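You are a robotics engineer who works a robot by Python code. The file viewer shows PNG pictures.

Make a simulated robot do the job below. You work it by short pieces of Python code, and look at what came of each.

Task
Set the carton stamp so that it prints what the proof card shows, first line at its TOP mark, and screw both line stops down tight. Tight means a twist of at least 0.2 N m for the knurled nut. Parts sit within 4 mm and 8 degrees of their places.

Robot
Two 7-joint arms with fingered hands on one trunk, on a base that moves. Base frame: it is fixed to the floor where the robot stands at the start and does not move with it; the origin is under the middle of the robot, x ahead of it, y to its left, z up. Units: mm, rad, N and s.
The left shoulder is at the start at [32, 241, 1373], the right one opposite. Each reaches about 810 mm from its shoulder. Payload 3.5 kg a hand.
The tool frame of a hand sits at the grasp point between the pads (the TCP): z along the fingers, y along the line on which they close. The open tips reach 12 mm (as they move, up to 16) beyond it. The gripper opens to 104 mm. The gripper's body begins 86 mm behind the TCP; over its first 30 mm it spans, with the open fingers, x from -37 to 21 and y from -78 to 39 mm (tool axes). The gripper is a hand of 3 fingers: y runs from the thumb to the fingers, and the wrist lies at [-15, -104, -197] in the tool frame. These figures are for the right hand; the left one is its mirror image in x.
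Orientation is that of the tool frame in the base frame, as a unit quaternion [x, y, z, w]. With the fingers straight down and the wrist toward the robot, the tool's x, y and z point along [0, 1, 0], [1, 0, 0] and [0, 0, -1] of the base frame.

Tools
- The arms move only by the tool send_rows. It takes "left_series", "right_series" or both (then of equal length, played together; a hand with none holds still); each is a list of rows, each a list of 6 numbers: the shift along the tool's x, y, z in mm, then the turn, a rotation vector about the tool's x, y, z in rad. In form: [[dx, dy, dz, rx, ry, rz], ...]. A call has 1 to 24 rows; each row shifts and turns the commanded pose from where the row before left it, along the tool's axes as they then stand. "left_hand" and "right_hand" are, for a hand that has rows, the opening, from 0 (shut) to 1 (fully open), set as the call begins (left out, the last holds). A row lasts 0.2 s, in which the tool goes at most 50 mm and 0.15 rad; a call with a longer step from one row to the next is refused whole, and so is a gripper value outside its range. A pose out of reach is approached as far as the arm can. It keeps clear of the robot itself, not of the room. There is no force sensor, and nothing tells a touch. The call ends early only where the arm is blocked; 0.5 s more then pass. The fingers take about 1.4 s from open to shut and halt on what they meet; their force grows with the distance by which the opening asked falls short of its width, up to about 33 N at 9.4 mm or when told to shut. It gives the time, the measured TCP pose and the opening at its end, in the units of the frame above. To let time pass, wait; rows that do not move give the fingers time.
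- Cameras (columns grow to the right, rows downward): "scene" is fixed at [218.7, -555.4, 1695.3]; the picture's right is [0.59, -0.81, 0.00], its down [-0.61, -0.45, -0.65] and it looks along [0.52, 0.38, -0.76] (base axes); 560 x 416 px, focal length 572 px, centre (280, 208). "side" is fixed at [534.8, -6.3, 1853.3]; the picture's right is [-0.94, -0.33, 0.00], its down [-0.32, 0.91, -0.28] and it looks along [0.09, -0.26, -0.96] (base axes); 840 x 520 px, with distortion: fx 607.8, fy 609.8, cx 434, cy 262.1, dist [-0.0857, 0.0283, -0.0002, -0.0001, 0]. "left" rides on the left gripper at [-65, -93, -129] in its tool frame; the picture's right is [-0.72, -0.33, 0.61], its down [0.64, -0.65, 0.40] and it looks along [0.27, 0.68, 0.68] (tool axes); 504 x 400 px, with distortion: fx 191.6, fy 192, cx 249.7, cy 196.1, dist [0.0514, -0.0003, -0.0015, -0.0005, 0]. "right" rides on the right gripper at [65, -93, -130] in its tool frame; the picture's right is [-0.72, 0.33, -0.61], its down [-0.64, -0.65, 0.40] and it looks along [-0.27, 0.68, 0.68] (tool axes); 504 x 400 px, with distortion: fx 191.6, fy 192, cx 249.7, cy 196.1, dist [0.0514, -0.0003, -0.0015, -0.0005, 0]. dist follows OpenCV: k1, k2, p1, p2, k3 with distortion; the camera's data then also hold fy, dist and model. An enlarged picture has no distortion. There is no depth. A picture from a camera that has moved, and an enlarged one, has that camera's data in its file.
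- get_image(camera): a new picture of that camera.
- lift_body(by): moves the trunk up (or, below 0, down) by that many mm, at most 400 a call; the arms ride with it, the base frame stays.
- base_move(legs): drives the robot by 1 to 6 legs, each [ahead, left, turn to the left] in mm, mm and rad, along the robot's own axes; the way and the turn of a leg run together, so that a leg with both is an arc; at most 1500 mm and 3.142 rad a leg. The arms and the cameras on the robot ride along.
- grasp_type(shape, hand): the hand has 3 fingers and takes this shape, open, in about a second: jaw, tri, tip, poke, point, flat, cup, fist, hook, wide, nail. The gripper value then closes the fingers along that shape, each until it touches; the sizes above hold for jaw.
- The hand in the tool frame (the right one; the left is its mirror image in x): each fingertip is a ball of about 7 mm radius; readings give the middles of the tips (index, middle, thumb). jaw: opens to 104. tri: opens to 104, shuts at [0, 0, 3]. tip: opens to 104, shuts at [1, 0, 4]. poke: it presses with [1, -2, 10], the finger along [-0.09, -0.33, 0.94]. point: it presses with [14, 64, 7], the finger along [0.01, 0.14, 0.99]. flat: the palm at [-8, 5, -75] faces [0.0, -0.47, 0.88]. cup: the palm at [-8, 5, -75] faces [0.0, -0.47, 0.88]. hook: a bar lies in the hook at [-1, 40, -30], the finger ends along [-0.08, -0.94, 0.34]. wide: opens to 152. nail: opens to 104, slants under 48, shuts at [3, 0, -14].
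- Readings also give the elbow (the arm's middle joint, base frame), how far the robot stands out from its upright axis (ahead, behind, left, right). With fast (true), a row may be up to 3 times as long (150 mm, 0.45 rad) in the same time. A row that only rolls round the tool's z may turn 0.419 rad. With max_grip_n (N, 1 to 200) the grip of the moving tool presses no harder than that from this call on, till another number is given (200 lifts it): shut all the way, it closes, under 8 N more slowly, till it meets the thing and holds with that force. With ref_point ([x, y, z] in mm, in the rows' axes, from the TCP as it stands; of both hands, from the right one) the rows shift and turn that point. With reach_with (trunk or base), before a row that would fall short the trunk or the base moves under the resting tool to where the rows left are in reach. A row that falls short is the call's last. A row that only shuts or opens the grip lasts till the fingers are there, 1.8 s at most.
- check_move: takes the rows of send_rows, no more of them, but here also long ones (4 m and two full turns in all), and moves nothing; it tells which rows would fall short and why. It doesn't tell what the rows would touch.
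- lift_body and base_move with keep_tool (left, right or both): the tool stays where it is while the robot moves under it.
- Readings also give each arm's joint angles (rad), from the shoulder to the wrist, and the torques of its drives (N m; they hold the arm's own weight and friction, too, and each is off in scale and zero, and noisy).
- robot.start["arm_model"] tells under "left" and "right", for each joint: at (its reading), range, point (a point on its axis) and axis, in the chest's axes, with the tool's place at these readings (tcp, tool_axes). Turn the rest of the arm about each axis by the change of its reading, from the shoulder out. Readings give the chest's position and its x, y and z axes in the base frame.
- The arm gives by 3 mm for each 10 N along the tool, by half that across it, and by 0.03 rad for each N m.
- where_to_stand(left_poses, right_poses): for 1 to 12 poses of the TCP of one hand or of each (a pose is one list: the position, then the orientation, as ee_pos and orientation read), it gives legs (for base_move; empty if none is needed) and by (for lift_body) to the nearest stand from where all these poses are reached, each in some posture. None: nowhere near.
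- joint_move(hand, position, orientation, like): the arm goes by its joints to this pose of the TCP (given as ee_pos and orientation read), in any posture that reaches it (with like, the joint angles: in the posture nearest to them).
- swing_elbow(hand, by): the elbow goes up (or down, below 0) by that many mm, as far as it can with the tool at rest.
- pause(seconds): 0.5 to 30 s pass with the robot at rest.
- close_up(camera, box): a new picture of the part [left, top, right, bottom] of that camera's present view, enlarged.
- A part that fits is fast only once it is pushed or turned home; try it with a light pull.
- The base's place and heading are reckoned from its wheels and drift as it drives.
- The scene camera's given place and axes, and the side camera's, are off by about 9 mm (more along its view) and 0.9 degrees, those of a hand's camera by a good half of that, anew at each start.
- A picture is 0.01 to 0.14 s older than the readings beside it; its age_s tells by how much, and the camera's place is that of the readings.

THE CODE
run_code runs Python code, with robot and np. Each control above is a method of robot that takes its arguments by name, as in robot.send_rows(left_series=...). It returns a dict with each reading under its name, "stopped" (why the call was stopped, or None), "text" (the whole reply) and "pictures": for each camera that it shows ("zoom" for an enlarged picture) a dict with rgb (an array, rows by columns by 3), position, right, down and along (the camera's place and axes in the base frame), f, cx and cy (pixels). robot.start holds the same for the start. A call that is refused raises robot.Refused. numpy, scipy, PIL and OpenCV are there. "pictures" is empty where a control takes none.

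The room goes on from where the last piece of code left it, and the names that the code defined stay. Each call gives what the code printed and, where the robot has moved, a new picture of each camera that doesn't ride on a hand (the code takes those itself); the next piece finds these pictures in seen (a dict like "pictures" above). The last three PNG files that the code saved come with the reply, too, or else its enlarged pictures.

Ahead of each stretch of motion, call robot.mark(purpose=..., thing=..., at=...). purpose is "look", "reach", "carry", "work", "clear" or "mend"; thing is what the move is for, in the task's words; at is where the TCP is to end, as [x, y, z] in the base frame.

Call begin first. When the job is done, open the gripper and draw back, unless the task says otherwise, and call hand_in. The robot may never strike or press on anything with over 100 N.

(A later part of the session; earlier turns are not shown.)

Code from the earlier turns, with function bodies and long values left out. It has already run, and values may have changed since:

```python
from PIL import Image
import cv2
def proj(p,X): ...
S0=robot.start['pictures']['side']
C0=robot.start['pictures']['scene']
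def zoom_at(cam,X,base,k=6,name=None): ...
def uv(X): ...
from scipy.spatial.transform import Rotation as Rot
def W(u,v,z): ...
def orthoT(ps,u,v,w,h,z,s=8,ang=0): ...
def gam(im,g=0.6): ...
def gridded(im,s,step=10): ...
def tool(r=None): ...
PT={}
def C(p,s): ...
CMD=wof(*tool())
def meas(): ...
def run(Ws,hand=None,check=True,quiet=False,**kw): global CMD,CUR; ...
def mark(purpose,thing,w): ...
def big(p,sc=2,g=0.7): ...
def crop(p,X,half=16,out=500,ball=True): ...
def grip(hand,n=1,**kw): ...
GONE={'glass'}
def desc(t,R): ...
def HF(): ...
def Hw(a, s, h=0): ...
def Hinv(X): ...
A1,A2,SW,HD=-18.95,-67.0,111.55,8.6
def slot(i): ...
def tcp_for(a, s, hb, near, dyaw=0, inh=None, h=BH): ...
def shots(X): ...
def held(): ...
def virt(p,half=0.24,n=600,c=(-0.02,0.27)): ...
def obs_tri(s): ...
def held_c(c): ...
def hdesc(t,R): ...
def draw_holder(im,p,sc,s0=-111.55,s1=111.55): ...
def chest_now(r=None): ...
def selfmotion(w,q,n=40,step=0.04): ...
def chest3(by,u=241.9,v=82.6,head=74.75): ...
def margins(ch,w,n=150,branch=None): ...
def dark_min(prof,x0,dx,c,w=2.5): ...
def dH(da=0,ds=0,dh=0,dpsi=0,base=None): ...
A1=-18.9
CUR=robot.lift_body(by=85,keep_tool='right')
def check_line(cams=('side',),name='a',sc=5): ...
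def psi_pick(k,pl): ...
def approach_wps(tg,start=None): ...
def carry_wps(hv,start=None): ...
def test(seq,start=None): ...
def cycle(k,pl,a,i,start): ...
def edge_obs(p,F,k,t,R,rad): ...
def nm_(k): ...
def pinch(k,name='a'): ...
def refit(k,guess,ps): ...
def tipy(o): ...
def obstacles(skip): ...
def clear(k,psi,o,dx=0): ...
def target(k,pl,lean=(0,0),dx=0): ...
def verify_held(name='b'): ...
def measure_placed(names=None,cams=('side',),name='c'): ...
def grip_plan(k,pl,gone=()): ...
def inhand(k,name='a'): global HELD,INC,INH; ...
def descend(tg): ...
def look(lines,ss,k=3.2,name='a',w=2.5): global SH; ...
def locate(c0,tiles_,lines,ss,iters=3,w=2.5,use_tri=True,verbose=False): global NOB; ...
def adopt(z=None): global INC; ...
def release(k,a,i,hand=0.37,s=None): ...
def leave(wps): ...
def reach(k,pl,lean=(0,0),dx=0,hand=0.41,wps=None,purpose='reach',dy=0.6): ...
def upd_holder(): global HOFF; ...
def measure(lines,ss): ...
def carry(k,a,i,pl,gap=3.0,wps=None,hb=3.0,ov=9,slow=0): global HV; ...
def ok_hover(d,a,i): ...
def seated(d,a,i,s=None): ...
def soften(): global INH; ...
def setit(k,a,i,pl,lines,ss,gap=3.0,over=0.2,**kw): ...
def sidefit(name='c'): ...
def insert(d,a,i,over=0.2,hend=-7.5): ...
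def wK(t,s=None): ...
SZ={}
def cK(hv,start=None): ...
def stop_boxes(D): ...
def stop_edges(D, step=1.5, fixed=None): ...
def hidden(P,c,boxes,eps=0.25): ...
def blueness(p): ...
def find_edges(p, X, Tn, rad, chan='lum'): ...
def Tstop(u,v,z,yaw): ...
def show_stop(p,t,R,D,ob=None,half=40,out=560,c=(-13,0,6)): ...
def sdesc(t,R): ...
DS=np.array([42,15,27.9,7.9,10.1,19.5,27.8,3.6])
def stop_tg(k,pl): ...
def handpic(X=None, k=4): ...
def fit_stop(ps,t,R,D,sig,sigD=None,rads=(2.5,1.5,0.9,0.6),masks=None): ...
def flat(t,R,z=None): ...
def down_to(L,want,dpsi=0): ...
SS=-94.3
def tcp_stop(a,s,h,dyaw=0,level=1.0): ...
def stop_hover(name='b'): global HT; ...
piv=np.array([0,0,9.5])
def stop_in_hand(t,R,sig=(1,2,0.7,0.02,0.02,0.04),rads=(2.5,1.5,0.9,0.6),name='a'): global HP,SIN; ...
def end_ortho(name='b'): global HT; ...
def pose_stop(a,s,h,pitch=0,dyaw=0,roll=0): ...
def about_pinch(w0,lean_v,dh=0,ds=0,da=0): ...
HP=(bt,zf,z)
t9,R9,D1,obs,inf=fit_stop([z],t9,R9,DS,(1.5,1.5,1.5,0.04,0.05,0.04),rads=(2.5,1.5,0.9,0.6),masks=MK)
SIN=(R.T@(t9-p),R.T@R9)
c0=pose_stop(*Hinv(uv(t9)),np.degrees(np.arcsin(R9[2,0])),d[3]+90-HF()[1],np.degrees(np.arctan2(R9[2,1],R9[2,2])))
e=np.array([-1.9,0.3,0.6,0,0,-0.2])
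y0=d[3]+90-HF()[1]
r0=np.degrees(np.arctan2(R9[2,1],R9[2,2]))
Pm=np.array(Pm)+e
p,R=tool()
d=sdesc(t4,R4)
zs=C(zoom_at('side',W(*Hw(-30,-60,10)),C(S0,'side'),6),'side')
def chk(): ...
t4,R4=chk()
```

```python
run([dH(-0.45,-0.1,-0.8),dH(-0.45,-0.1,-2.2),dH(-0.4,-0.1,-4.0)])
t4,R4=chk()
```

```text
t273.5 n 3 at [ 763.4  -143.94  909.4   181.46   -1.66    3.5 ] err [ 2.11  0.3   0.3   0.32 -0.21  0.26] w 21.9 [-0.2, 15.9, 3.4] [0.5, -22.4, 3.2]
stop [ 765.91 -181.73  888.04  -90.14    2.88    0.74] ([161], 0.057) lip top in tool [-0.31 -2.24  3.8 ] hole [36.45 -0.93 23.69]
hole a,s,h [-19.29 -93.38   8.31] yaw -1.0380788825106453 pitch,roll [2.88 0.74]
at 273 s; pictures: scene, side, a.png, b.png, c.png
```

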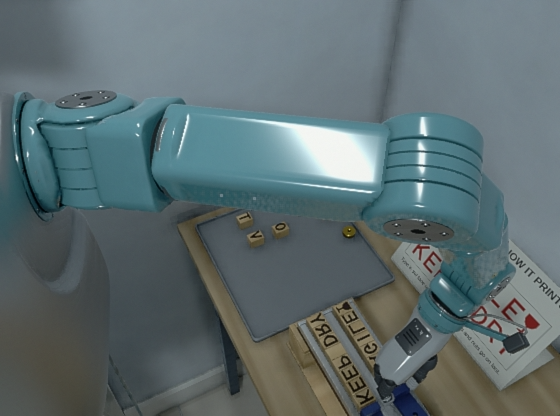

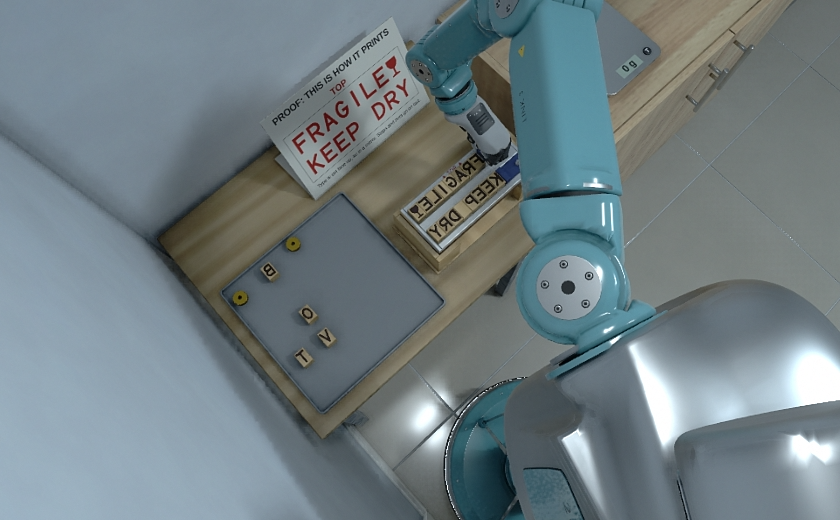

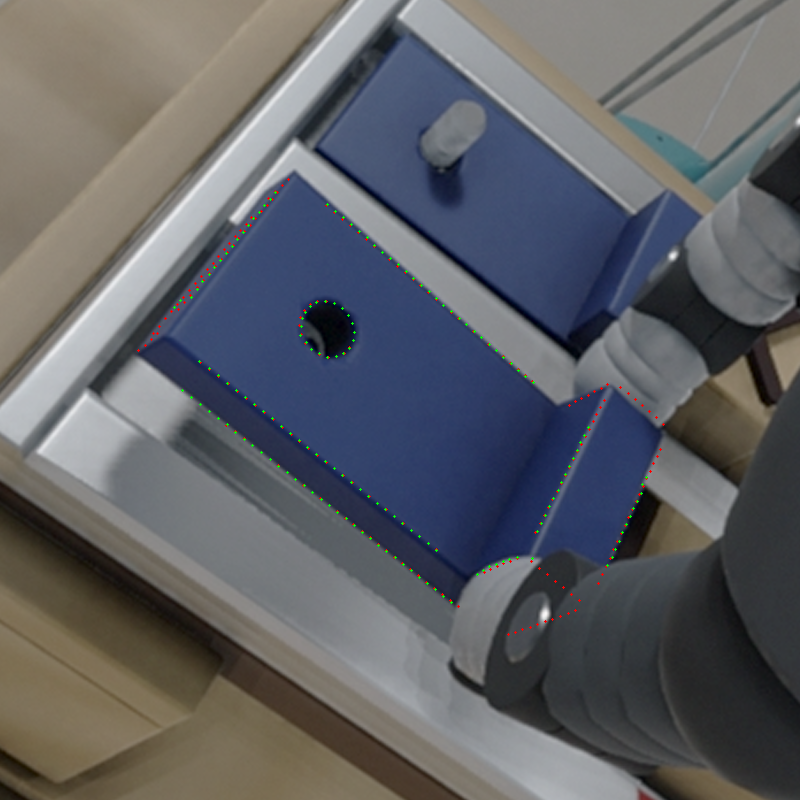

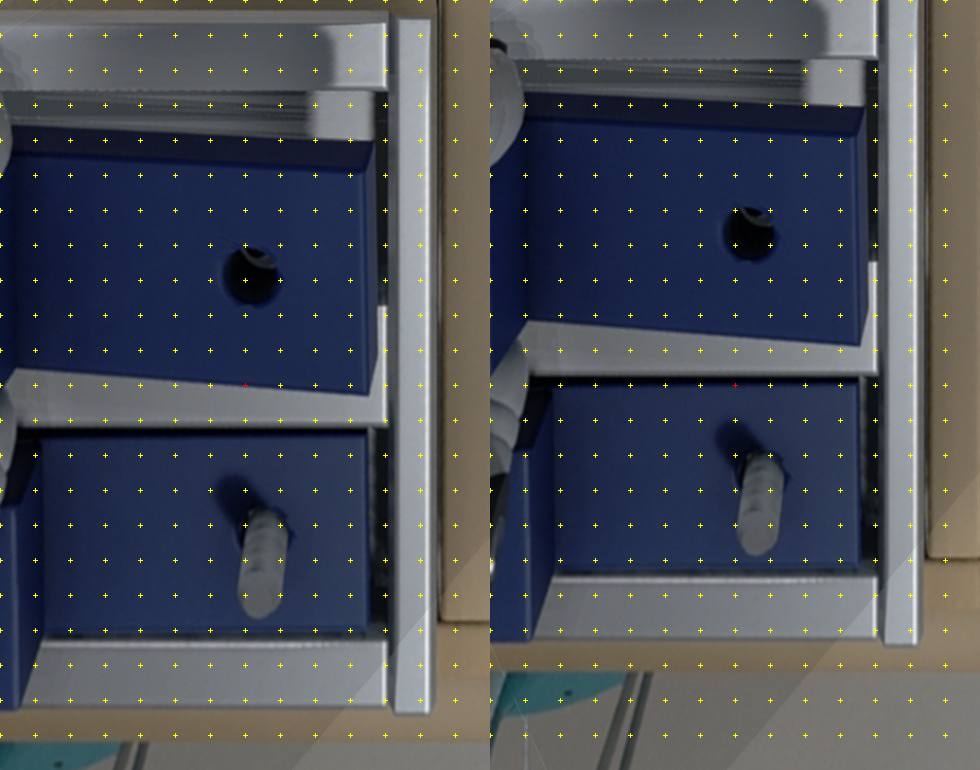

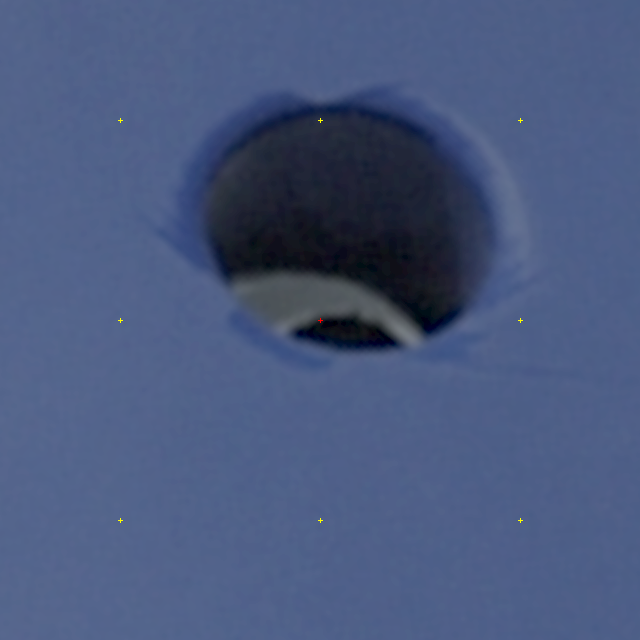

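```python
p,R=tool();best=None
for ang in (0,2,4):
    Rs=Rot.from_rotvec([0,np.radians(ang),0]).as_matrix();S1=(piv+Rs@(SIN[0]-piv),Rs@SIN[1])
    t2,R2,D1,obs,inf=fit_stop([HP[2]],p+R@S1[0],R@S1[1],DS,(1,1,0.7,0.02,0.1,0.04),rads=(1.5,0.9,0.6,0.4),masks=[lambda P,I:~((P[:,0]<-27)&(P[:,1]<-6))])
    print(ang,Hinv(uv(t2)),sdesc(t2,R2)[3:],inf,R.T@(t2+R2@[-37,0,15]-p))
    if best is None or inf[1]<best[0]:best=(inf[1],t2,R2,obs)
_,t5,R5,obs=best
zz=HP[1](t5+[0,0,4],6)
def hole_view(zz,t,R,circs=(),sc=60,half=6):
    # picture rectified onto the plate's underside, x to the right = toward the far end, up = +y of the stop
    g=(np.mgrid[:2*half*sc,:2*half*sc]-half*sc)/sc;X=t+g[1][...,None]*R[:,0]-g[0][...,None]*R[:,1];q=proj(zz,X).astype(np.float32)
    im=gam(cv2.remap(np.ascontiguousarray(zz['rgb']),q[...,0],q[...,1],cv2.INTER_CUBIC),0.5).copy()
    for x,y,r,c in circs:cv2.circle(im,(int((half+x)*sc),int((half-y)*sc)),int(r*sc),c,1,cv2.LINE_AA)
    return gridded(im,sc,1)
Image.fromarray(hole_view(zz,t5,R5,[(0,0,3.6,(255,0,0))])).save('a.png')
Image.fromarray(show_stop(HP[2],t5,R5,DS,obs[0],out=800,half=40)).save('b.png')
print(R5.T@(zz['position']-t5))
```

```text
0 [-18.98 -93.94   9.31] [-89.35   5.24   0.34] ([187], 0.039) [-0.35 -2.06  8.86]
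2 [-18.52 -94.05   9.98] [-89.96   3.83   0.86] ([184], 0.045) [ 0.16 -2.82  7.3 ]
4 [-18.31 -94.11  10.31] [-90.05   3.63   1.02] ([183], 0.047) [ 0.29 -3.05  6.85]
[ 30.65  92.24 154.27]
at 273 s; pictures: a.png, b.png
```

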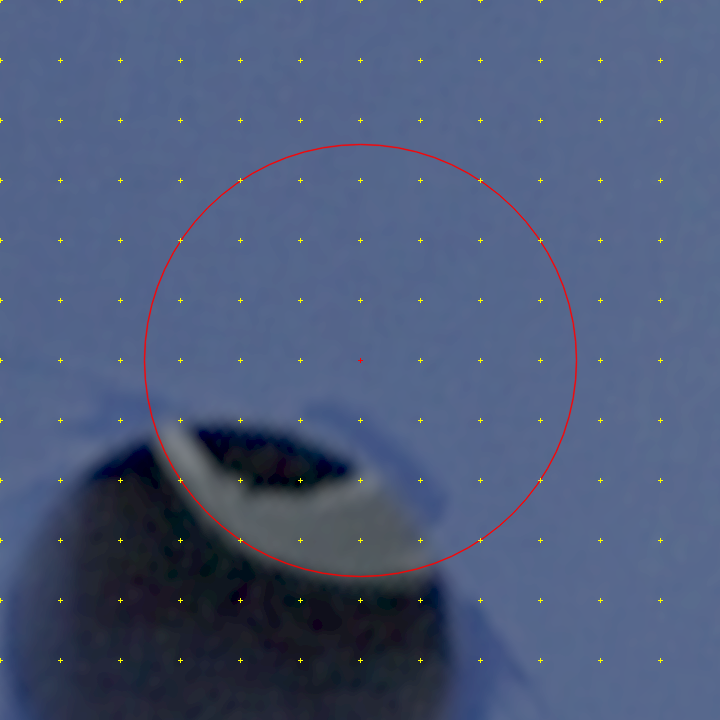

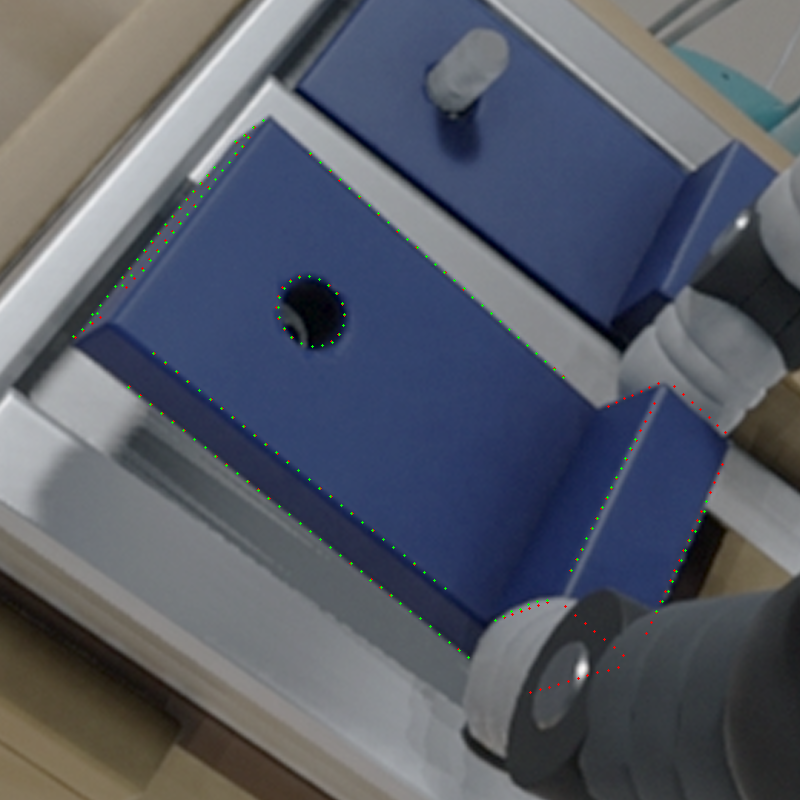

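```python
p,R=tool();SIN=(R.T@(t5-p),R.T@R5)
def chk(sig=(0.7,0.7,0.5,0.015,0.1,0.03)):
    global SIN,HP
    p,R=tool();bt,zf,inf=handpic();z=zf(p+R@(SIN[0]+SIN[1]@[-13,0,8]),3.2);HP=(bt,zf,z);best=None
    for ang in (-2,0,2):
        Rs=Rot.from_rotvec([0,np.radians(ang),0]).as_matrix();S1=(piv+Rs@(SIN[0]-piv),Rs@SIN[1])
        # keep the lip where it is in the hand, let the pitch go
        t2,R2,D1,obs,inf=fit_stop([z],p+R@S1[0],R@S1[1],DS,sig,rads=(1.3,0.8,0.5,0.4),masks=[lambda P,I:~((P[:,0]<-27)&(P[:,1]<-6))&~((P[:,0]>14.9)&(P[:,2]<7))])
        g=R.T@(t2+R2@[-37,0,15]-p);sc=inf[1]+0.01*np.linalg.norm(g-G0)
        if best is None or sc<best[0]:best=(sc,t2,R2,obs,g,inf)
    _,t,Rr,obs,g,inf=best;SIN=(R.T@(t-p),R.T@Rr);d=sdesc(t,Rr)
    print('hole a,s,h',Hinv(uv(t)),'yaw %.2f'%(d[3]+90-HF()[1]),'pitch,roll',d[4:],'grip',g,inf)
    zz=zf(t+[0,0,4],6);end_ortho('b')
    Image.fromarray(np.concatenate([show_stop(z,t,Rr,DS,obs[0],out=600,half=40),hole_view(zz,t,Rr,[(0,0,3.6,(255,0,0))],sc=30,half=10)],1)).save('a.png');return t,Rr
G0=np.array([-0.2,-2.2,8.4])
run([dH(0.3,0.95,0)])
t4,R4=chk()
```

```text
t274.1 n 1 at [ 763.38 -143.27  908.1   181.52   -1.61    3.6 ] err [ 1.81  0.02 -1.    0.38 -0.15  0.36] w 21.9 [-0.2, 15.9, 3.4] [0.5, -22.4, 3.2]
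hole a,s,h [-18.93 -93.56   9.27] yaw -0.36 pitch,roll [6.78 0.34] grip [-0.36 -2.2   8.64] ([161], 0.03)
at 274 s; pictures: scene, side, b.png, a.png
```

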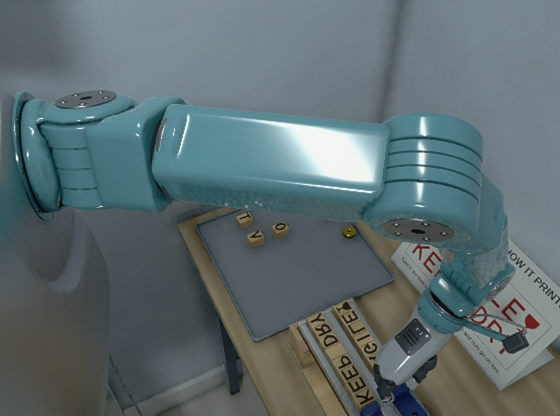

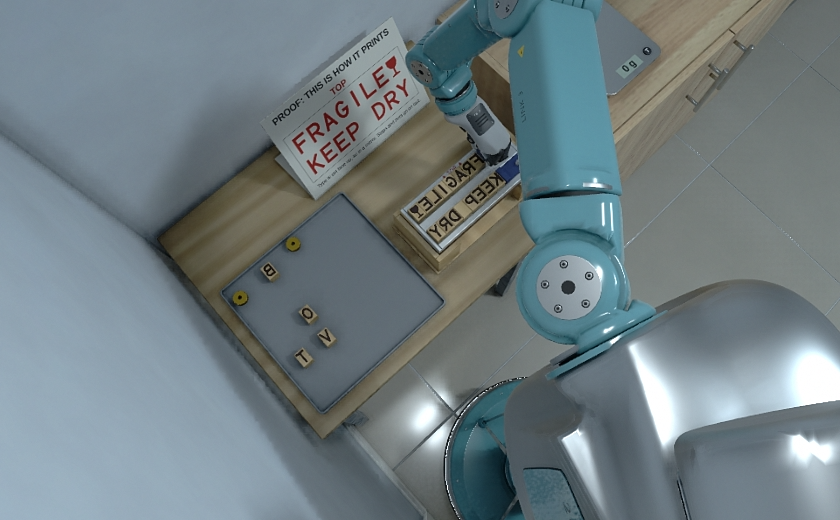

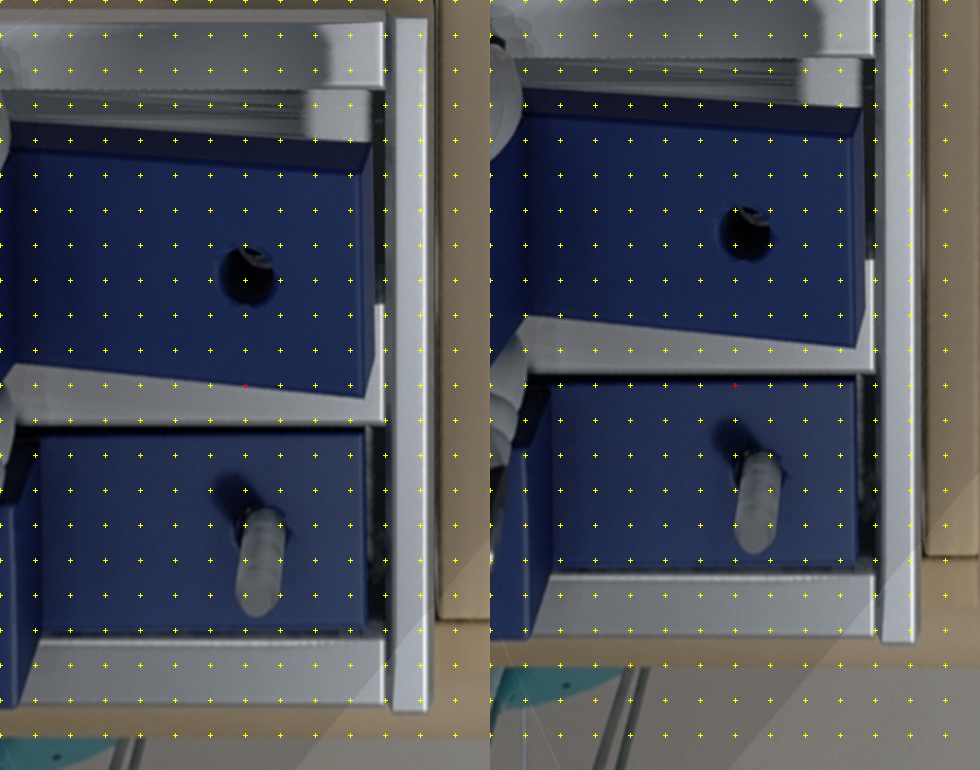

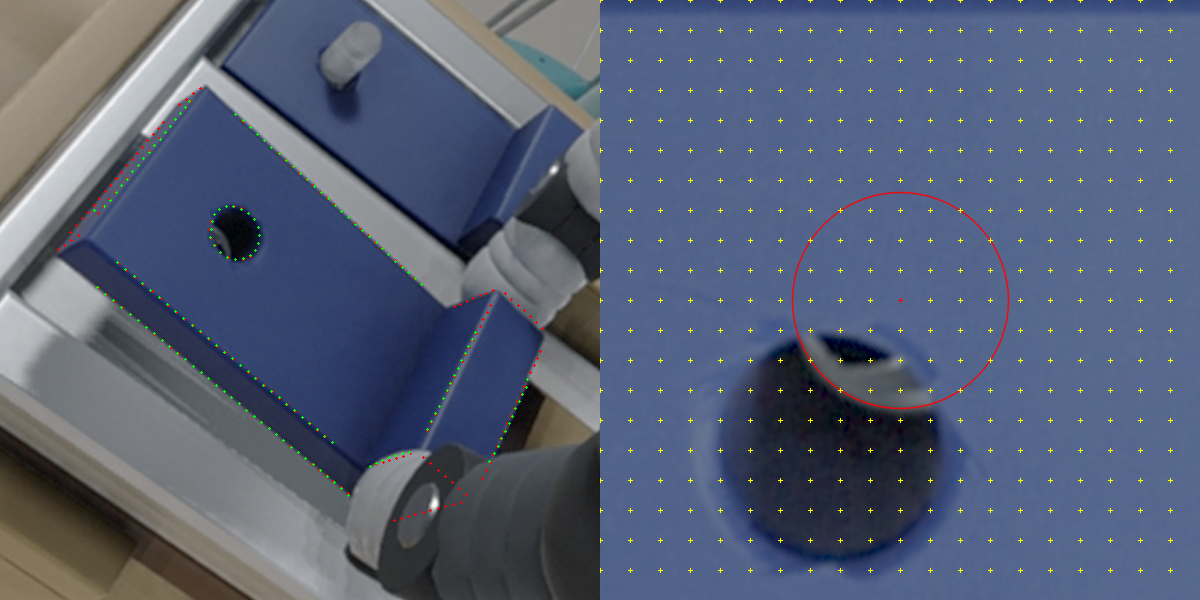

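```python
run([dH(0.1,1.1,0.3),dH(0.1,1.1,0.3)])
t4,R4=chk()
```

```text
t274.6 n 2 at [ 763.64 -142.68  908.2   181.52   -1.61    3.6 ] err [ 1.98 -0.5  -1.2   0.38 -0.15  0.36] w 21.9 [-0.2, 15.9, 3.4] [0.5, -22.4, 3.2]
hole a,s,h [-17.73 -92.54   7.33] yaw 0.08 pitch,roll [2.2  0.72] grip [ 0.24 -2.76  7.67] ([158], 0.043)
at 275 s; pictures: scene, side, b.png, a.png
```

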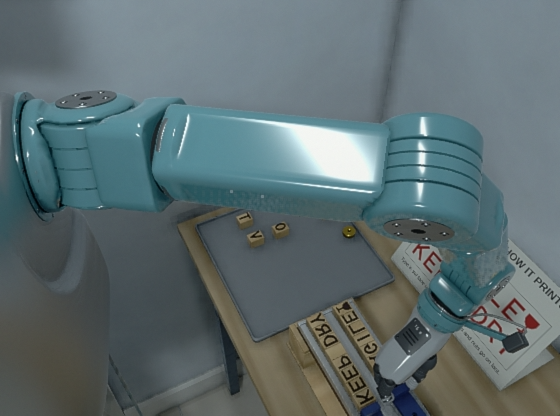

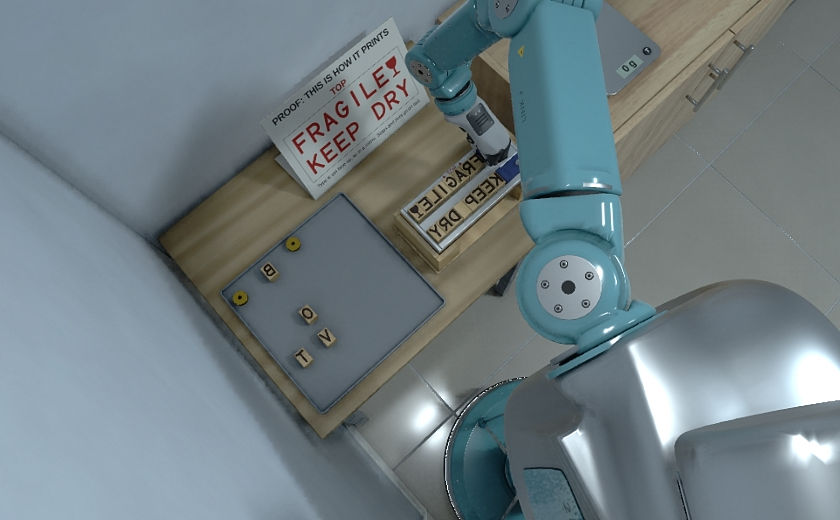

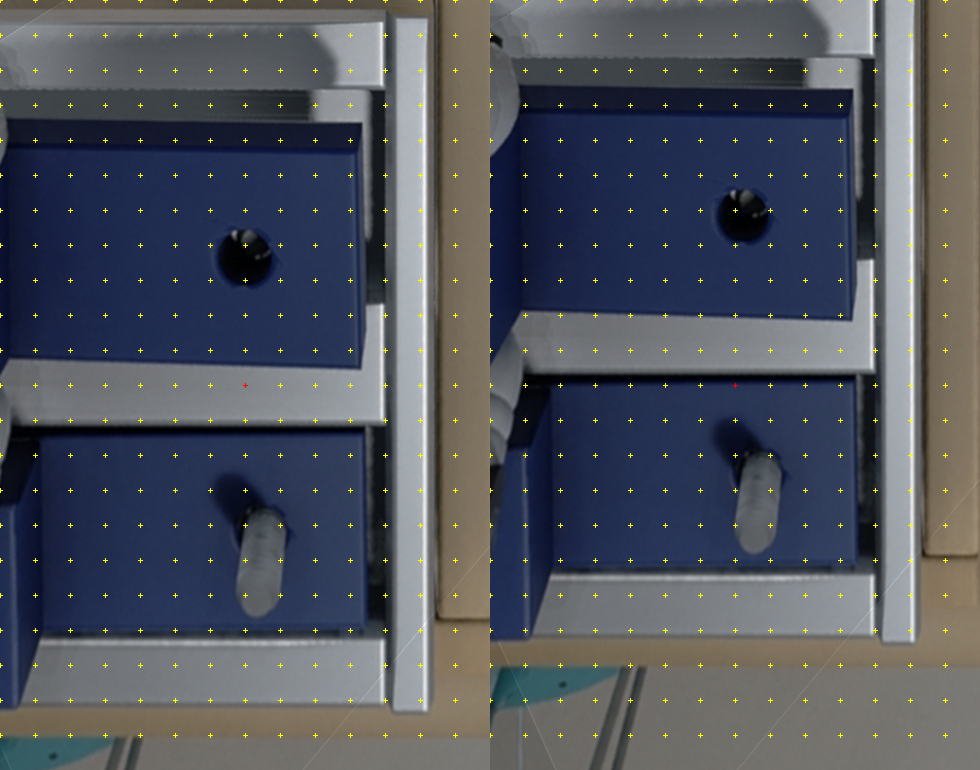

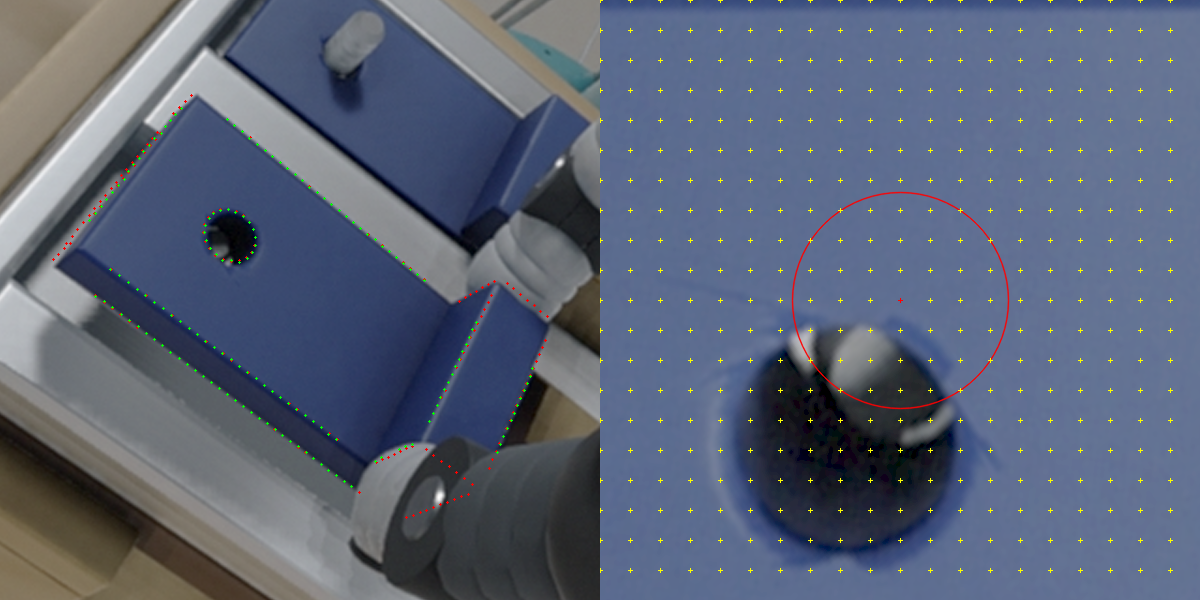

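```python
run([dH(-0.2,-0.6,-0.6),dH(-0.3,-0.8,-2.2)+[0,0,0,0,0,-0.5],dH(-0.3,-0.8,-4.5)+[0,0,0,0,0,-1.0],dH(-0.3,-0.7,-7)+[0,0,0,0,0,-1.2]])
t4,R4=chk();print(CUR['right_joint angles'])
```

```text
t275.8 n 4 at [ 764.01 -143.39  901.8   180.95   -1.68    2.33] err [ 2.64 -0.5  -0.6  -0.19 -0.23  0.29] w 21.9 [-0.2, 15.9, 3.4] [0.5, -22.4, 3.2]
hole a,s,h [-18.85 -92.82  -0.28] yaw -2.28 pitch,roll [0.05 0.76] grip [ 0.51 -2.79  7.5 ] ([158], 0.038)
[1.36, 2.091, -2.429, 1.445, 2.206, -1.154, -2.936]
at 276 s; pictures: scene, side, b.png, a.png
```

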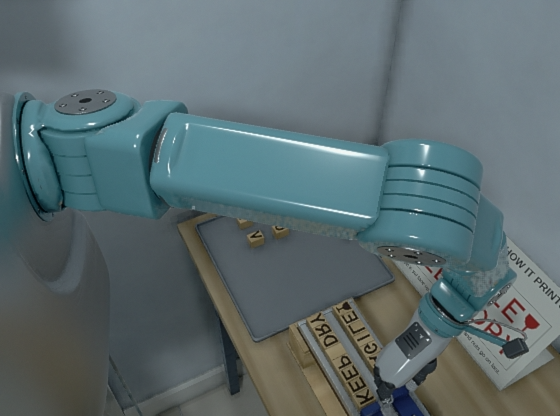

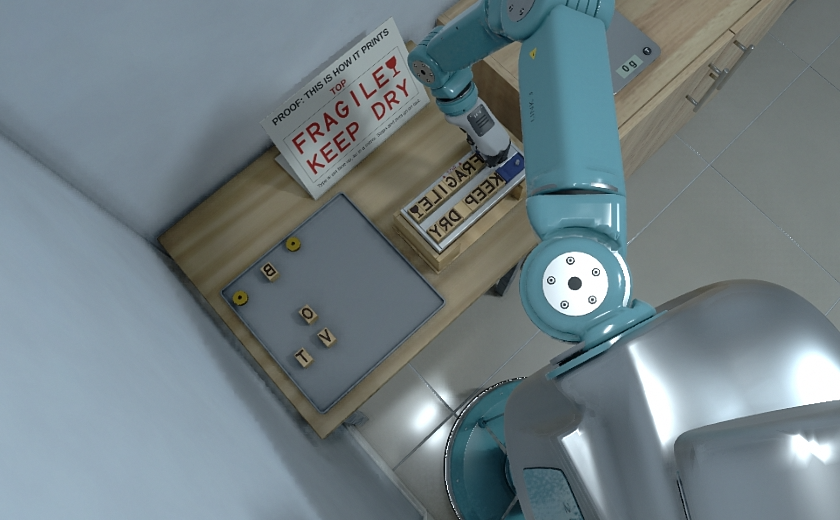

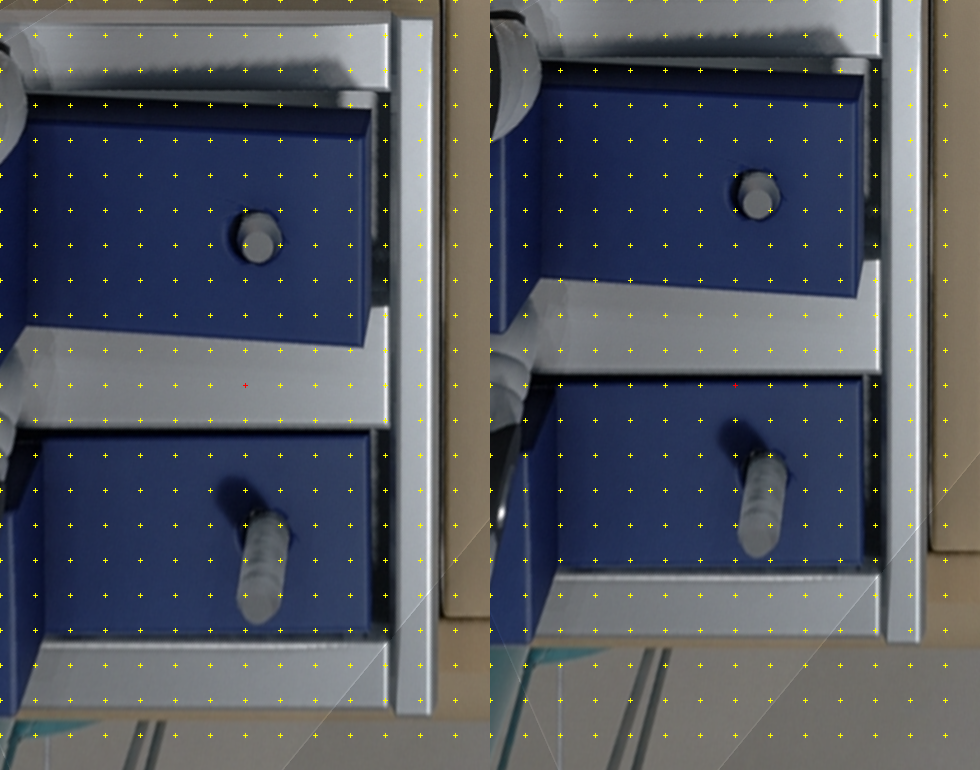

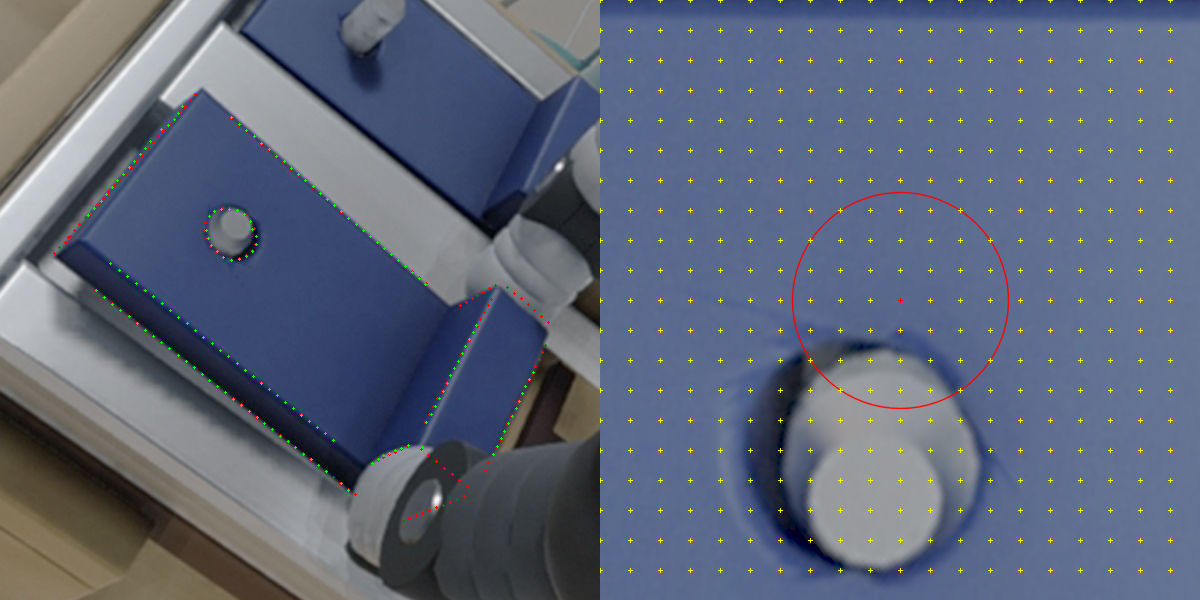

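```python
run([dH(-0.9,-0.4,0.1,1.6),dH(-1.1,-0.5,-1.0,2.0),dH(-1.1,-0.5,-3.0,2.0),dH(-1.1,-0.5,-5.2,2.0)])
t4,R4=chk();print(CUR['right_joint angles'])
```

```text
t277.1 n 4 at [ 762.94 -143.27  897.9   182.95   -1.52    2.19] err [ 2.66  0.13  0.7  -0.18 -0.07  0.14] w 21.8 [1.1, 15.0, 3.2] [-0.3, -22.3, 3.4]
hole a,s,h [-18.27 -93.39  -2.56] yaw -1.05 pitch,roll [2.76 0.44] grip [ 0.67 -3.74  7.66] ([137], 0.044)
[1.368, 2.079, -2.449, 1.447, 2.192, -1.141, -2.951]
at 277 s; pictures: scene, side, b.png, a.png
```

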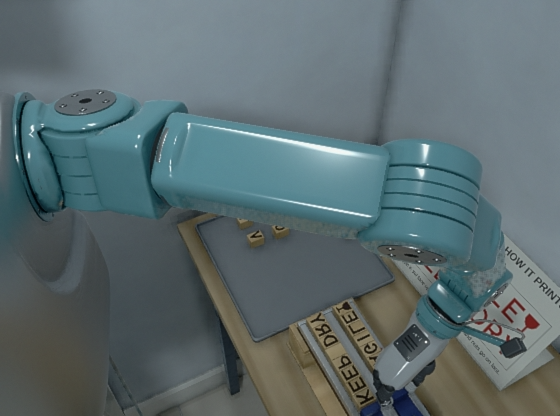

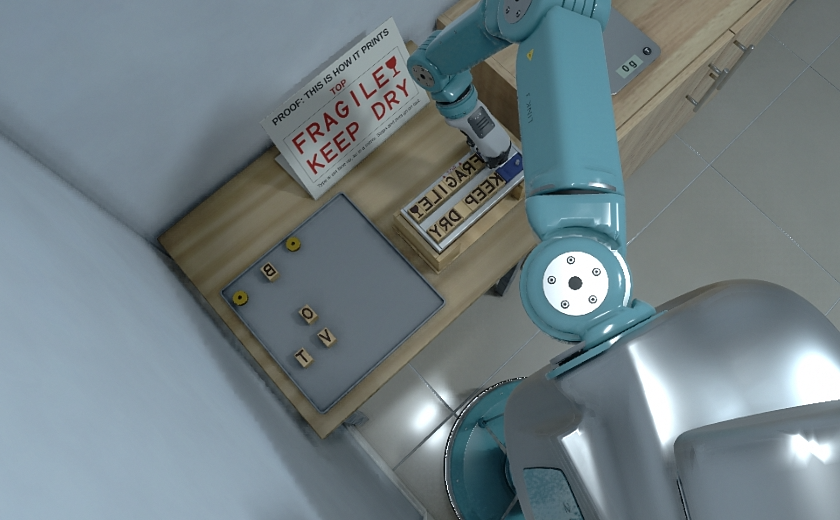

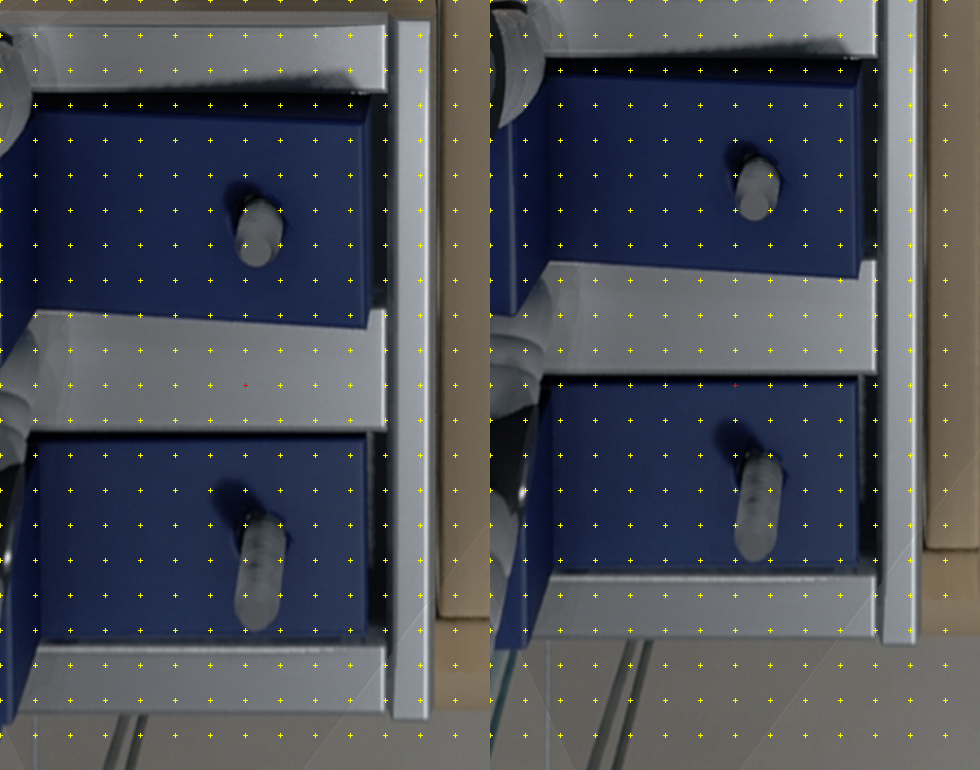

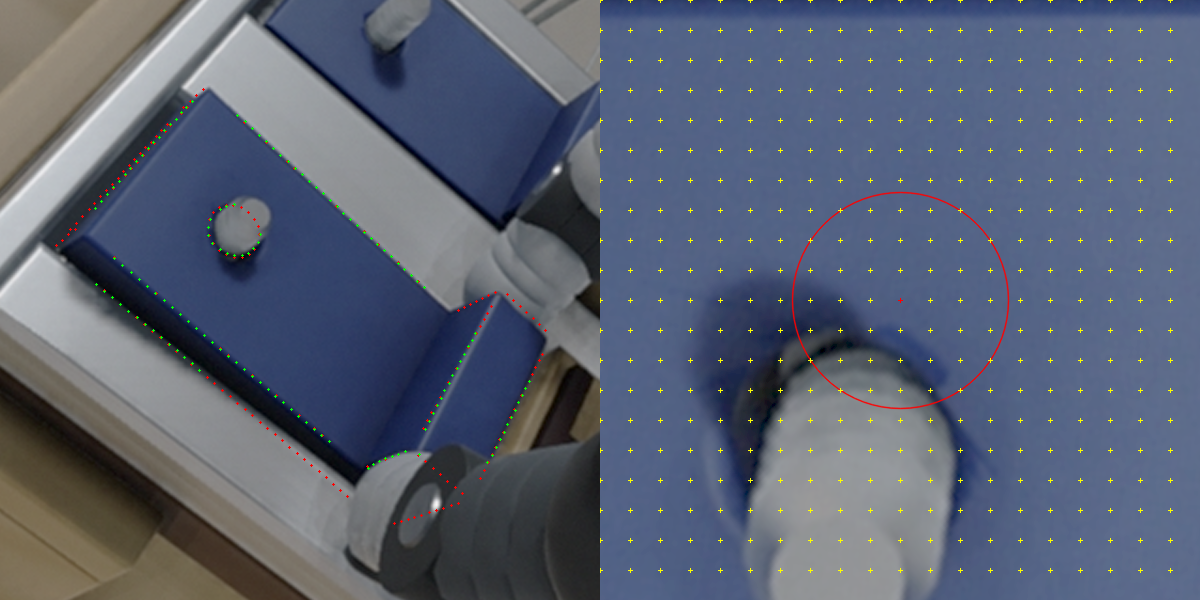

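```python
mark('clear','line stop',dH(0,0,36));grip(0.32);OPEN=0.32;GONE.add('stop2')
bt,zf,inf=handpic();z=zf(W(*Hw(-30,-80,0)),2.8);HP=(bt,zf,z);end_ortho('b');Image.fromarray(big(z,2)).save('a.png')
```

```text
t278.6 n 1 at [ 763.02 -143.    898.1   182.95   -1.37    2.23] err [ 2.74  0.4   0.9  -0.18  0.09  0.18] w 34.0 [1.0, 21.8, 3.9] [0.5, -26.5, 2.2]
at 279 s; pictures: scene, side, b.png, a.png
```

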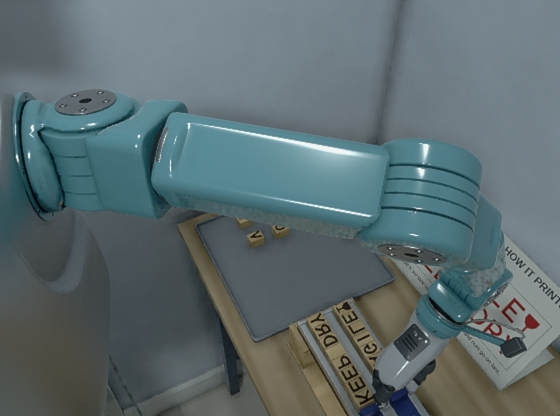

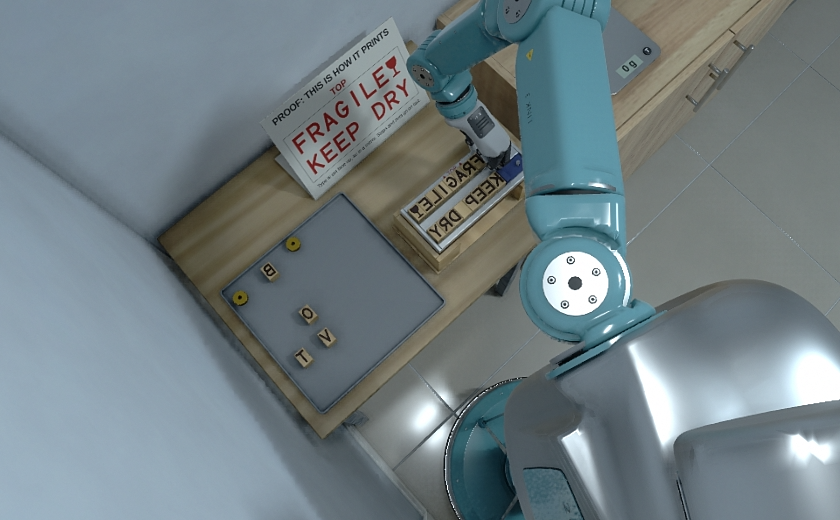

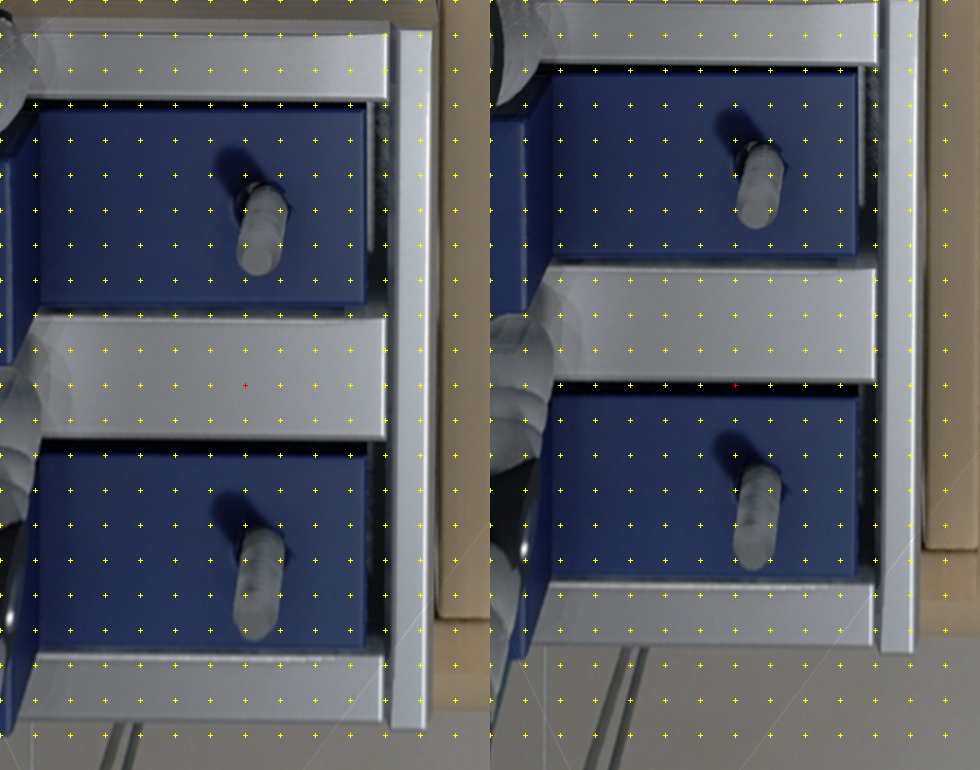

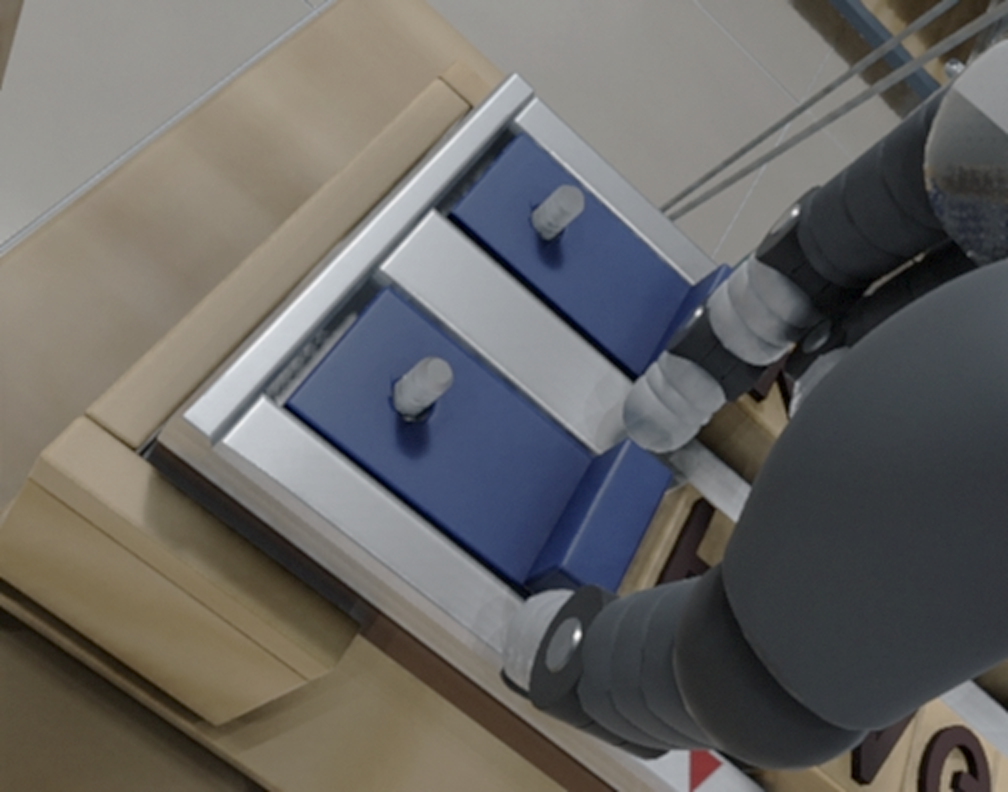

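```python
ims=[]
for k in ('nut1','nut2'):
    c=uv(PT[k]);ps=[C(zoom_at(cam,PT[k],C(S0 if cam=='side' else C0,cam),6),cam) for cam in ('side','scene')];SZ[k]=ps
    ims.append(np.concatenate([gridded(gam(orthoT([p],c[0],c[1],80,80,z_,s=5),0.8),5,5) for p,z_ in ((ps[0],811),(ps[0],803),(ps[1],803))],1));print(k,c)
Image.fromarray(np.concatenate(ims,0)).save('a.png')
for a in (A1,A2):
    c=Hw(a,SS,0);s0=CMD+[0,0,36,0,0,0]
    for hi in (200,190,185,180,175):
        r=test([s0,(c[0],c[1],915,170),(c[0],c[1],903,170),(c[0],c[1],900,hi)])
        if r=='ok':break
    for lo in (-20,-10,0,10,20,30):
        r=test([s0,(c[0],c[1],915,170)]+[(c[0],c[1],900,x) for x in np.linspace(160,lo,9)])
        if r=='ok':break
    print(a,c,'range',lo,hi)
```

```text
nut1 [877.26 332.48 812.07]
nut2 [893.28 199.97 812.  ]
-18.9 [ 766.31 -182.65  879.73] range 30 190
-67.0 [ 718.21 -183.4   879.73] range 30 200
at 279 s; pictures: scene, side, a.png
```

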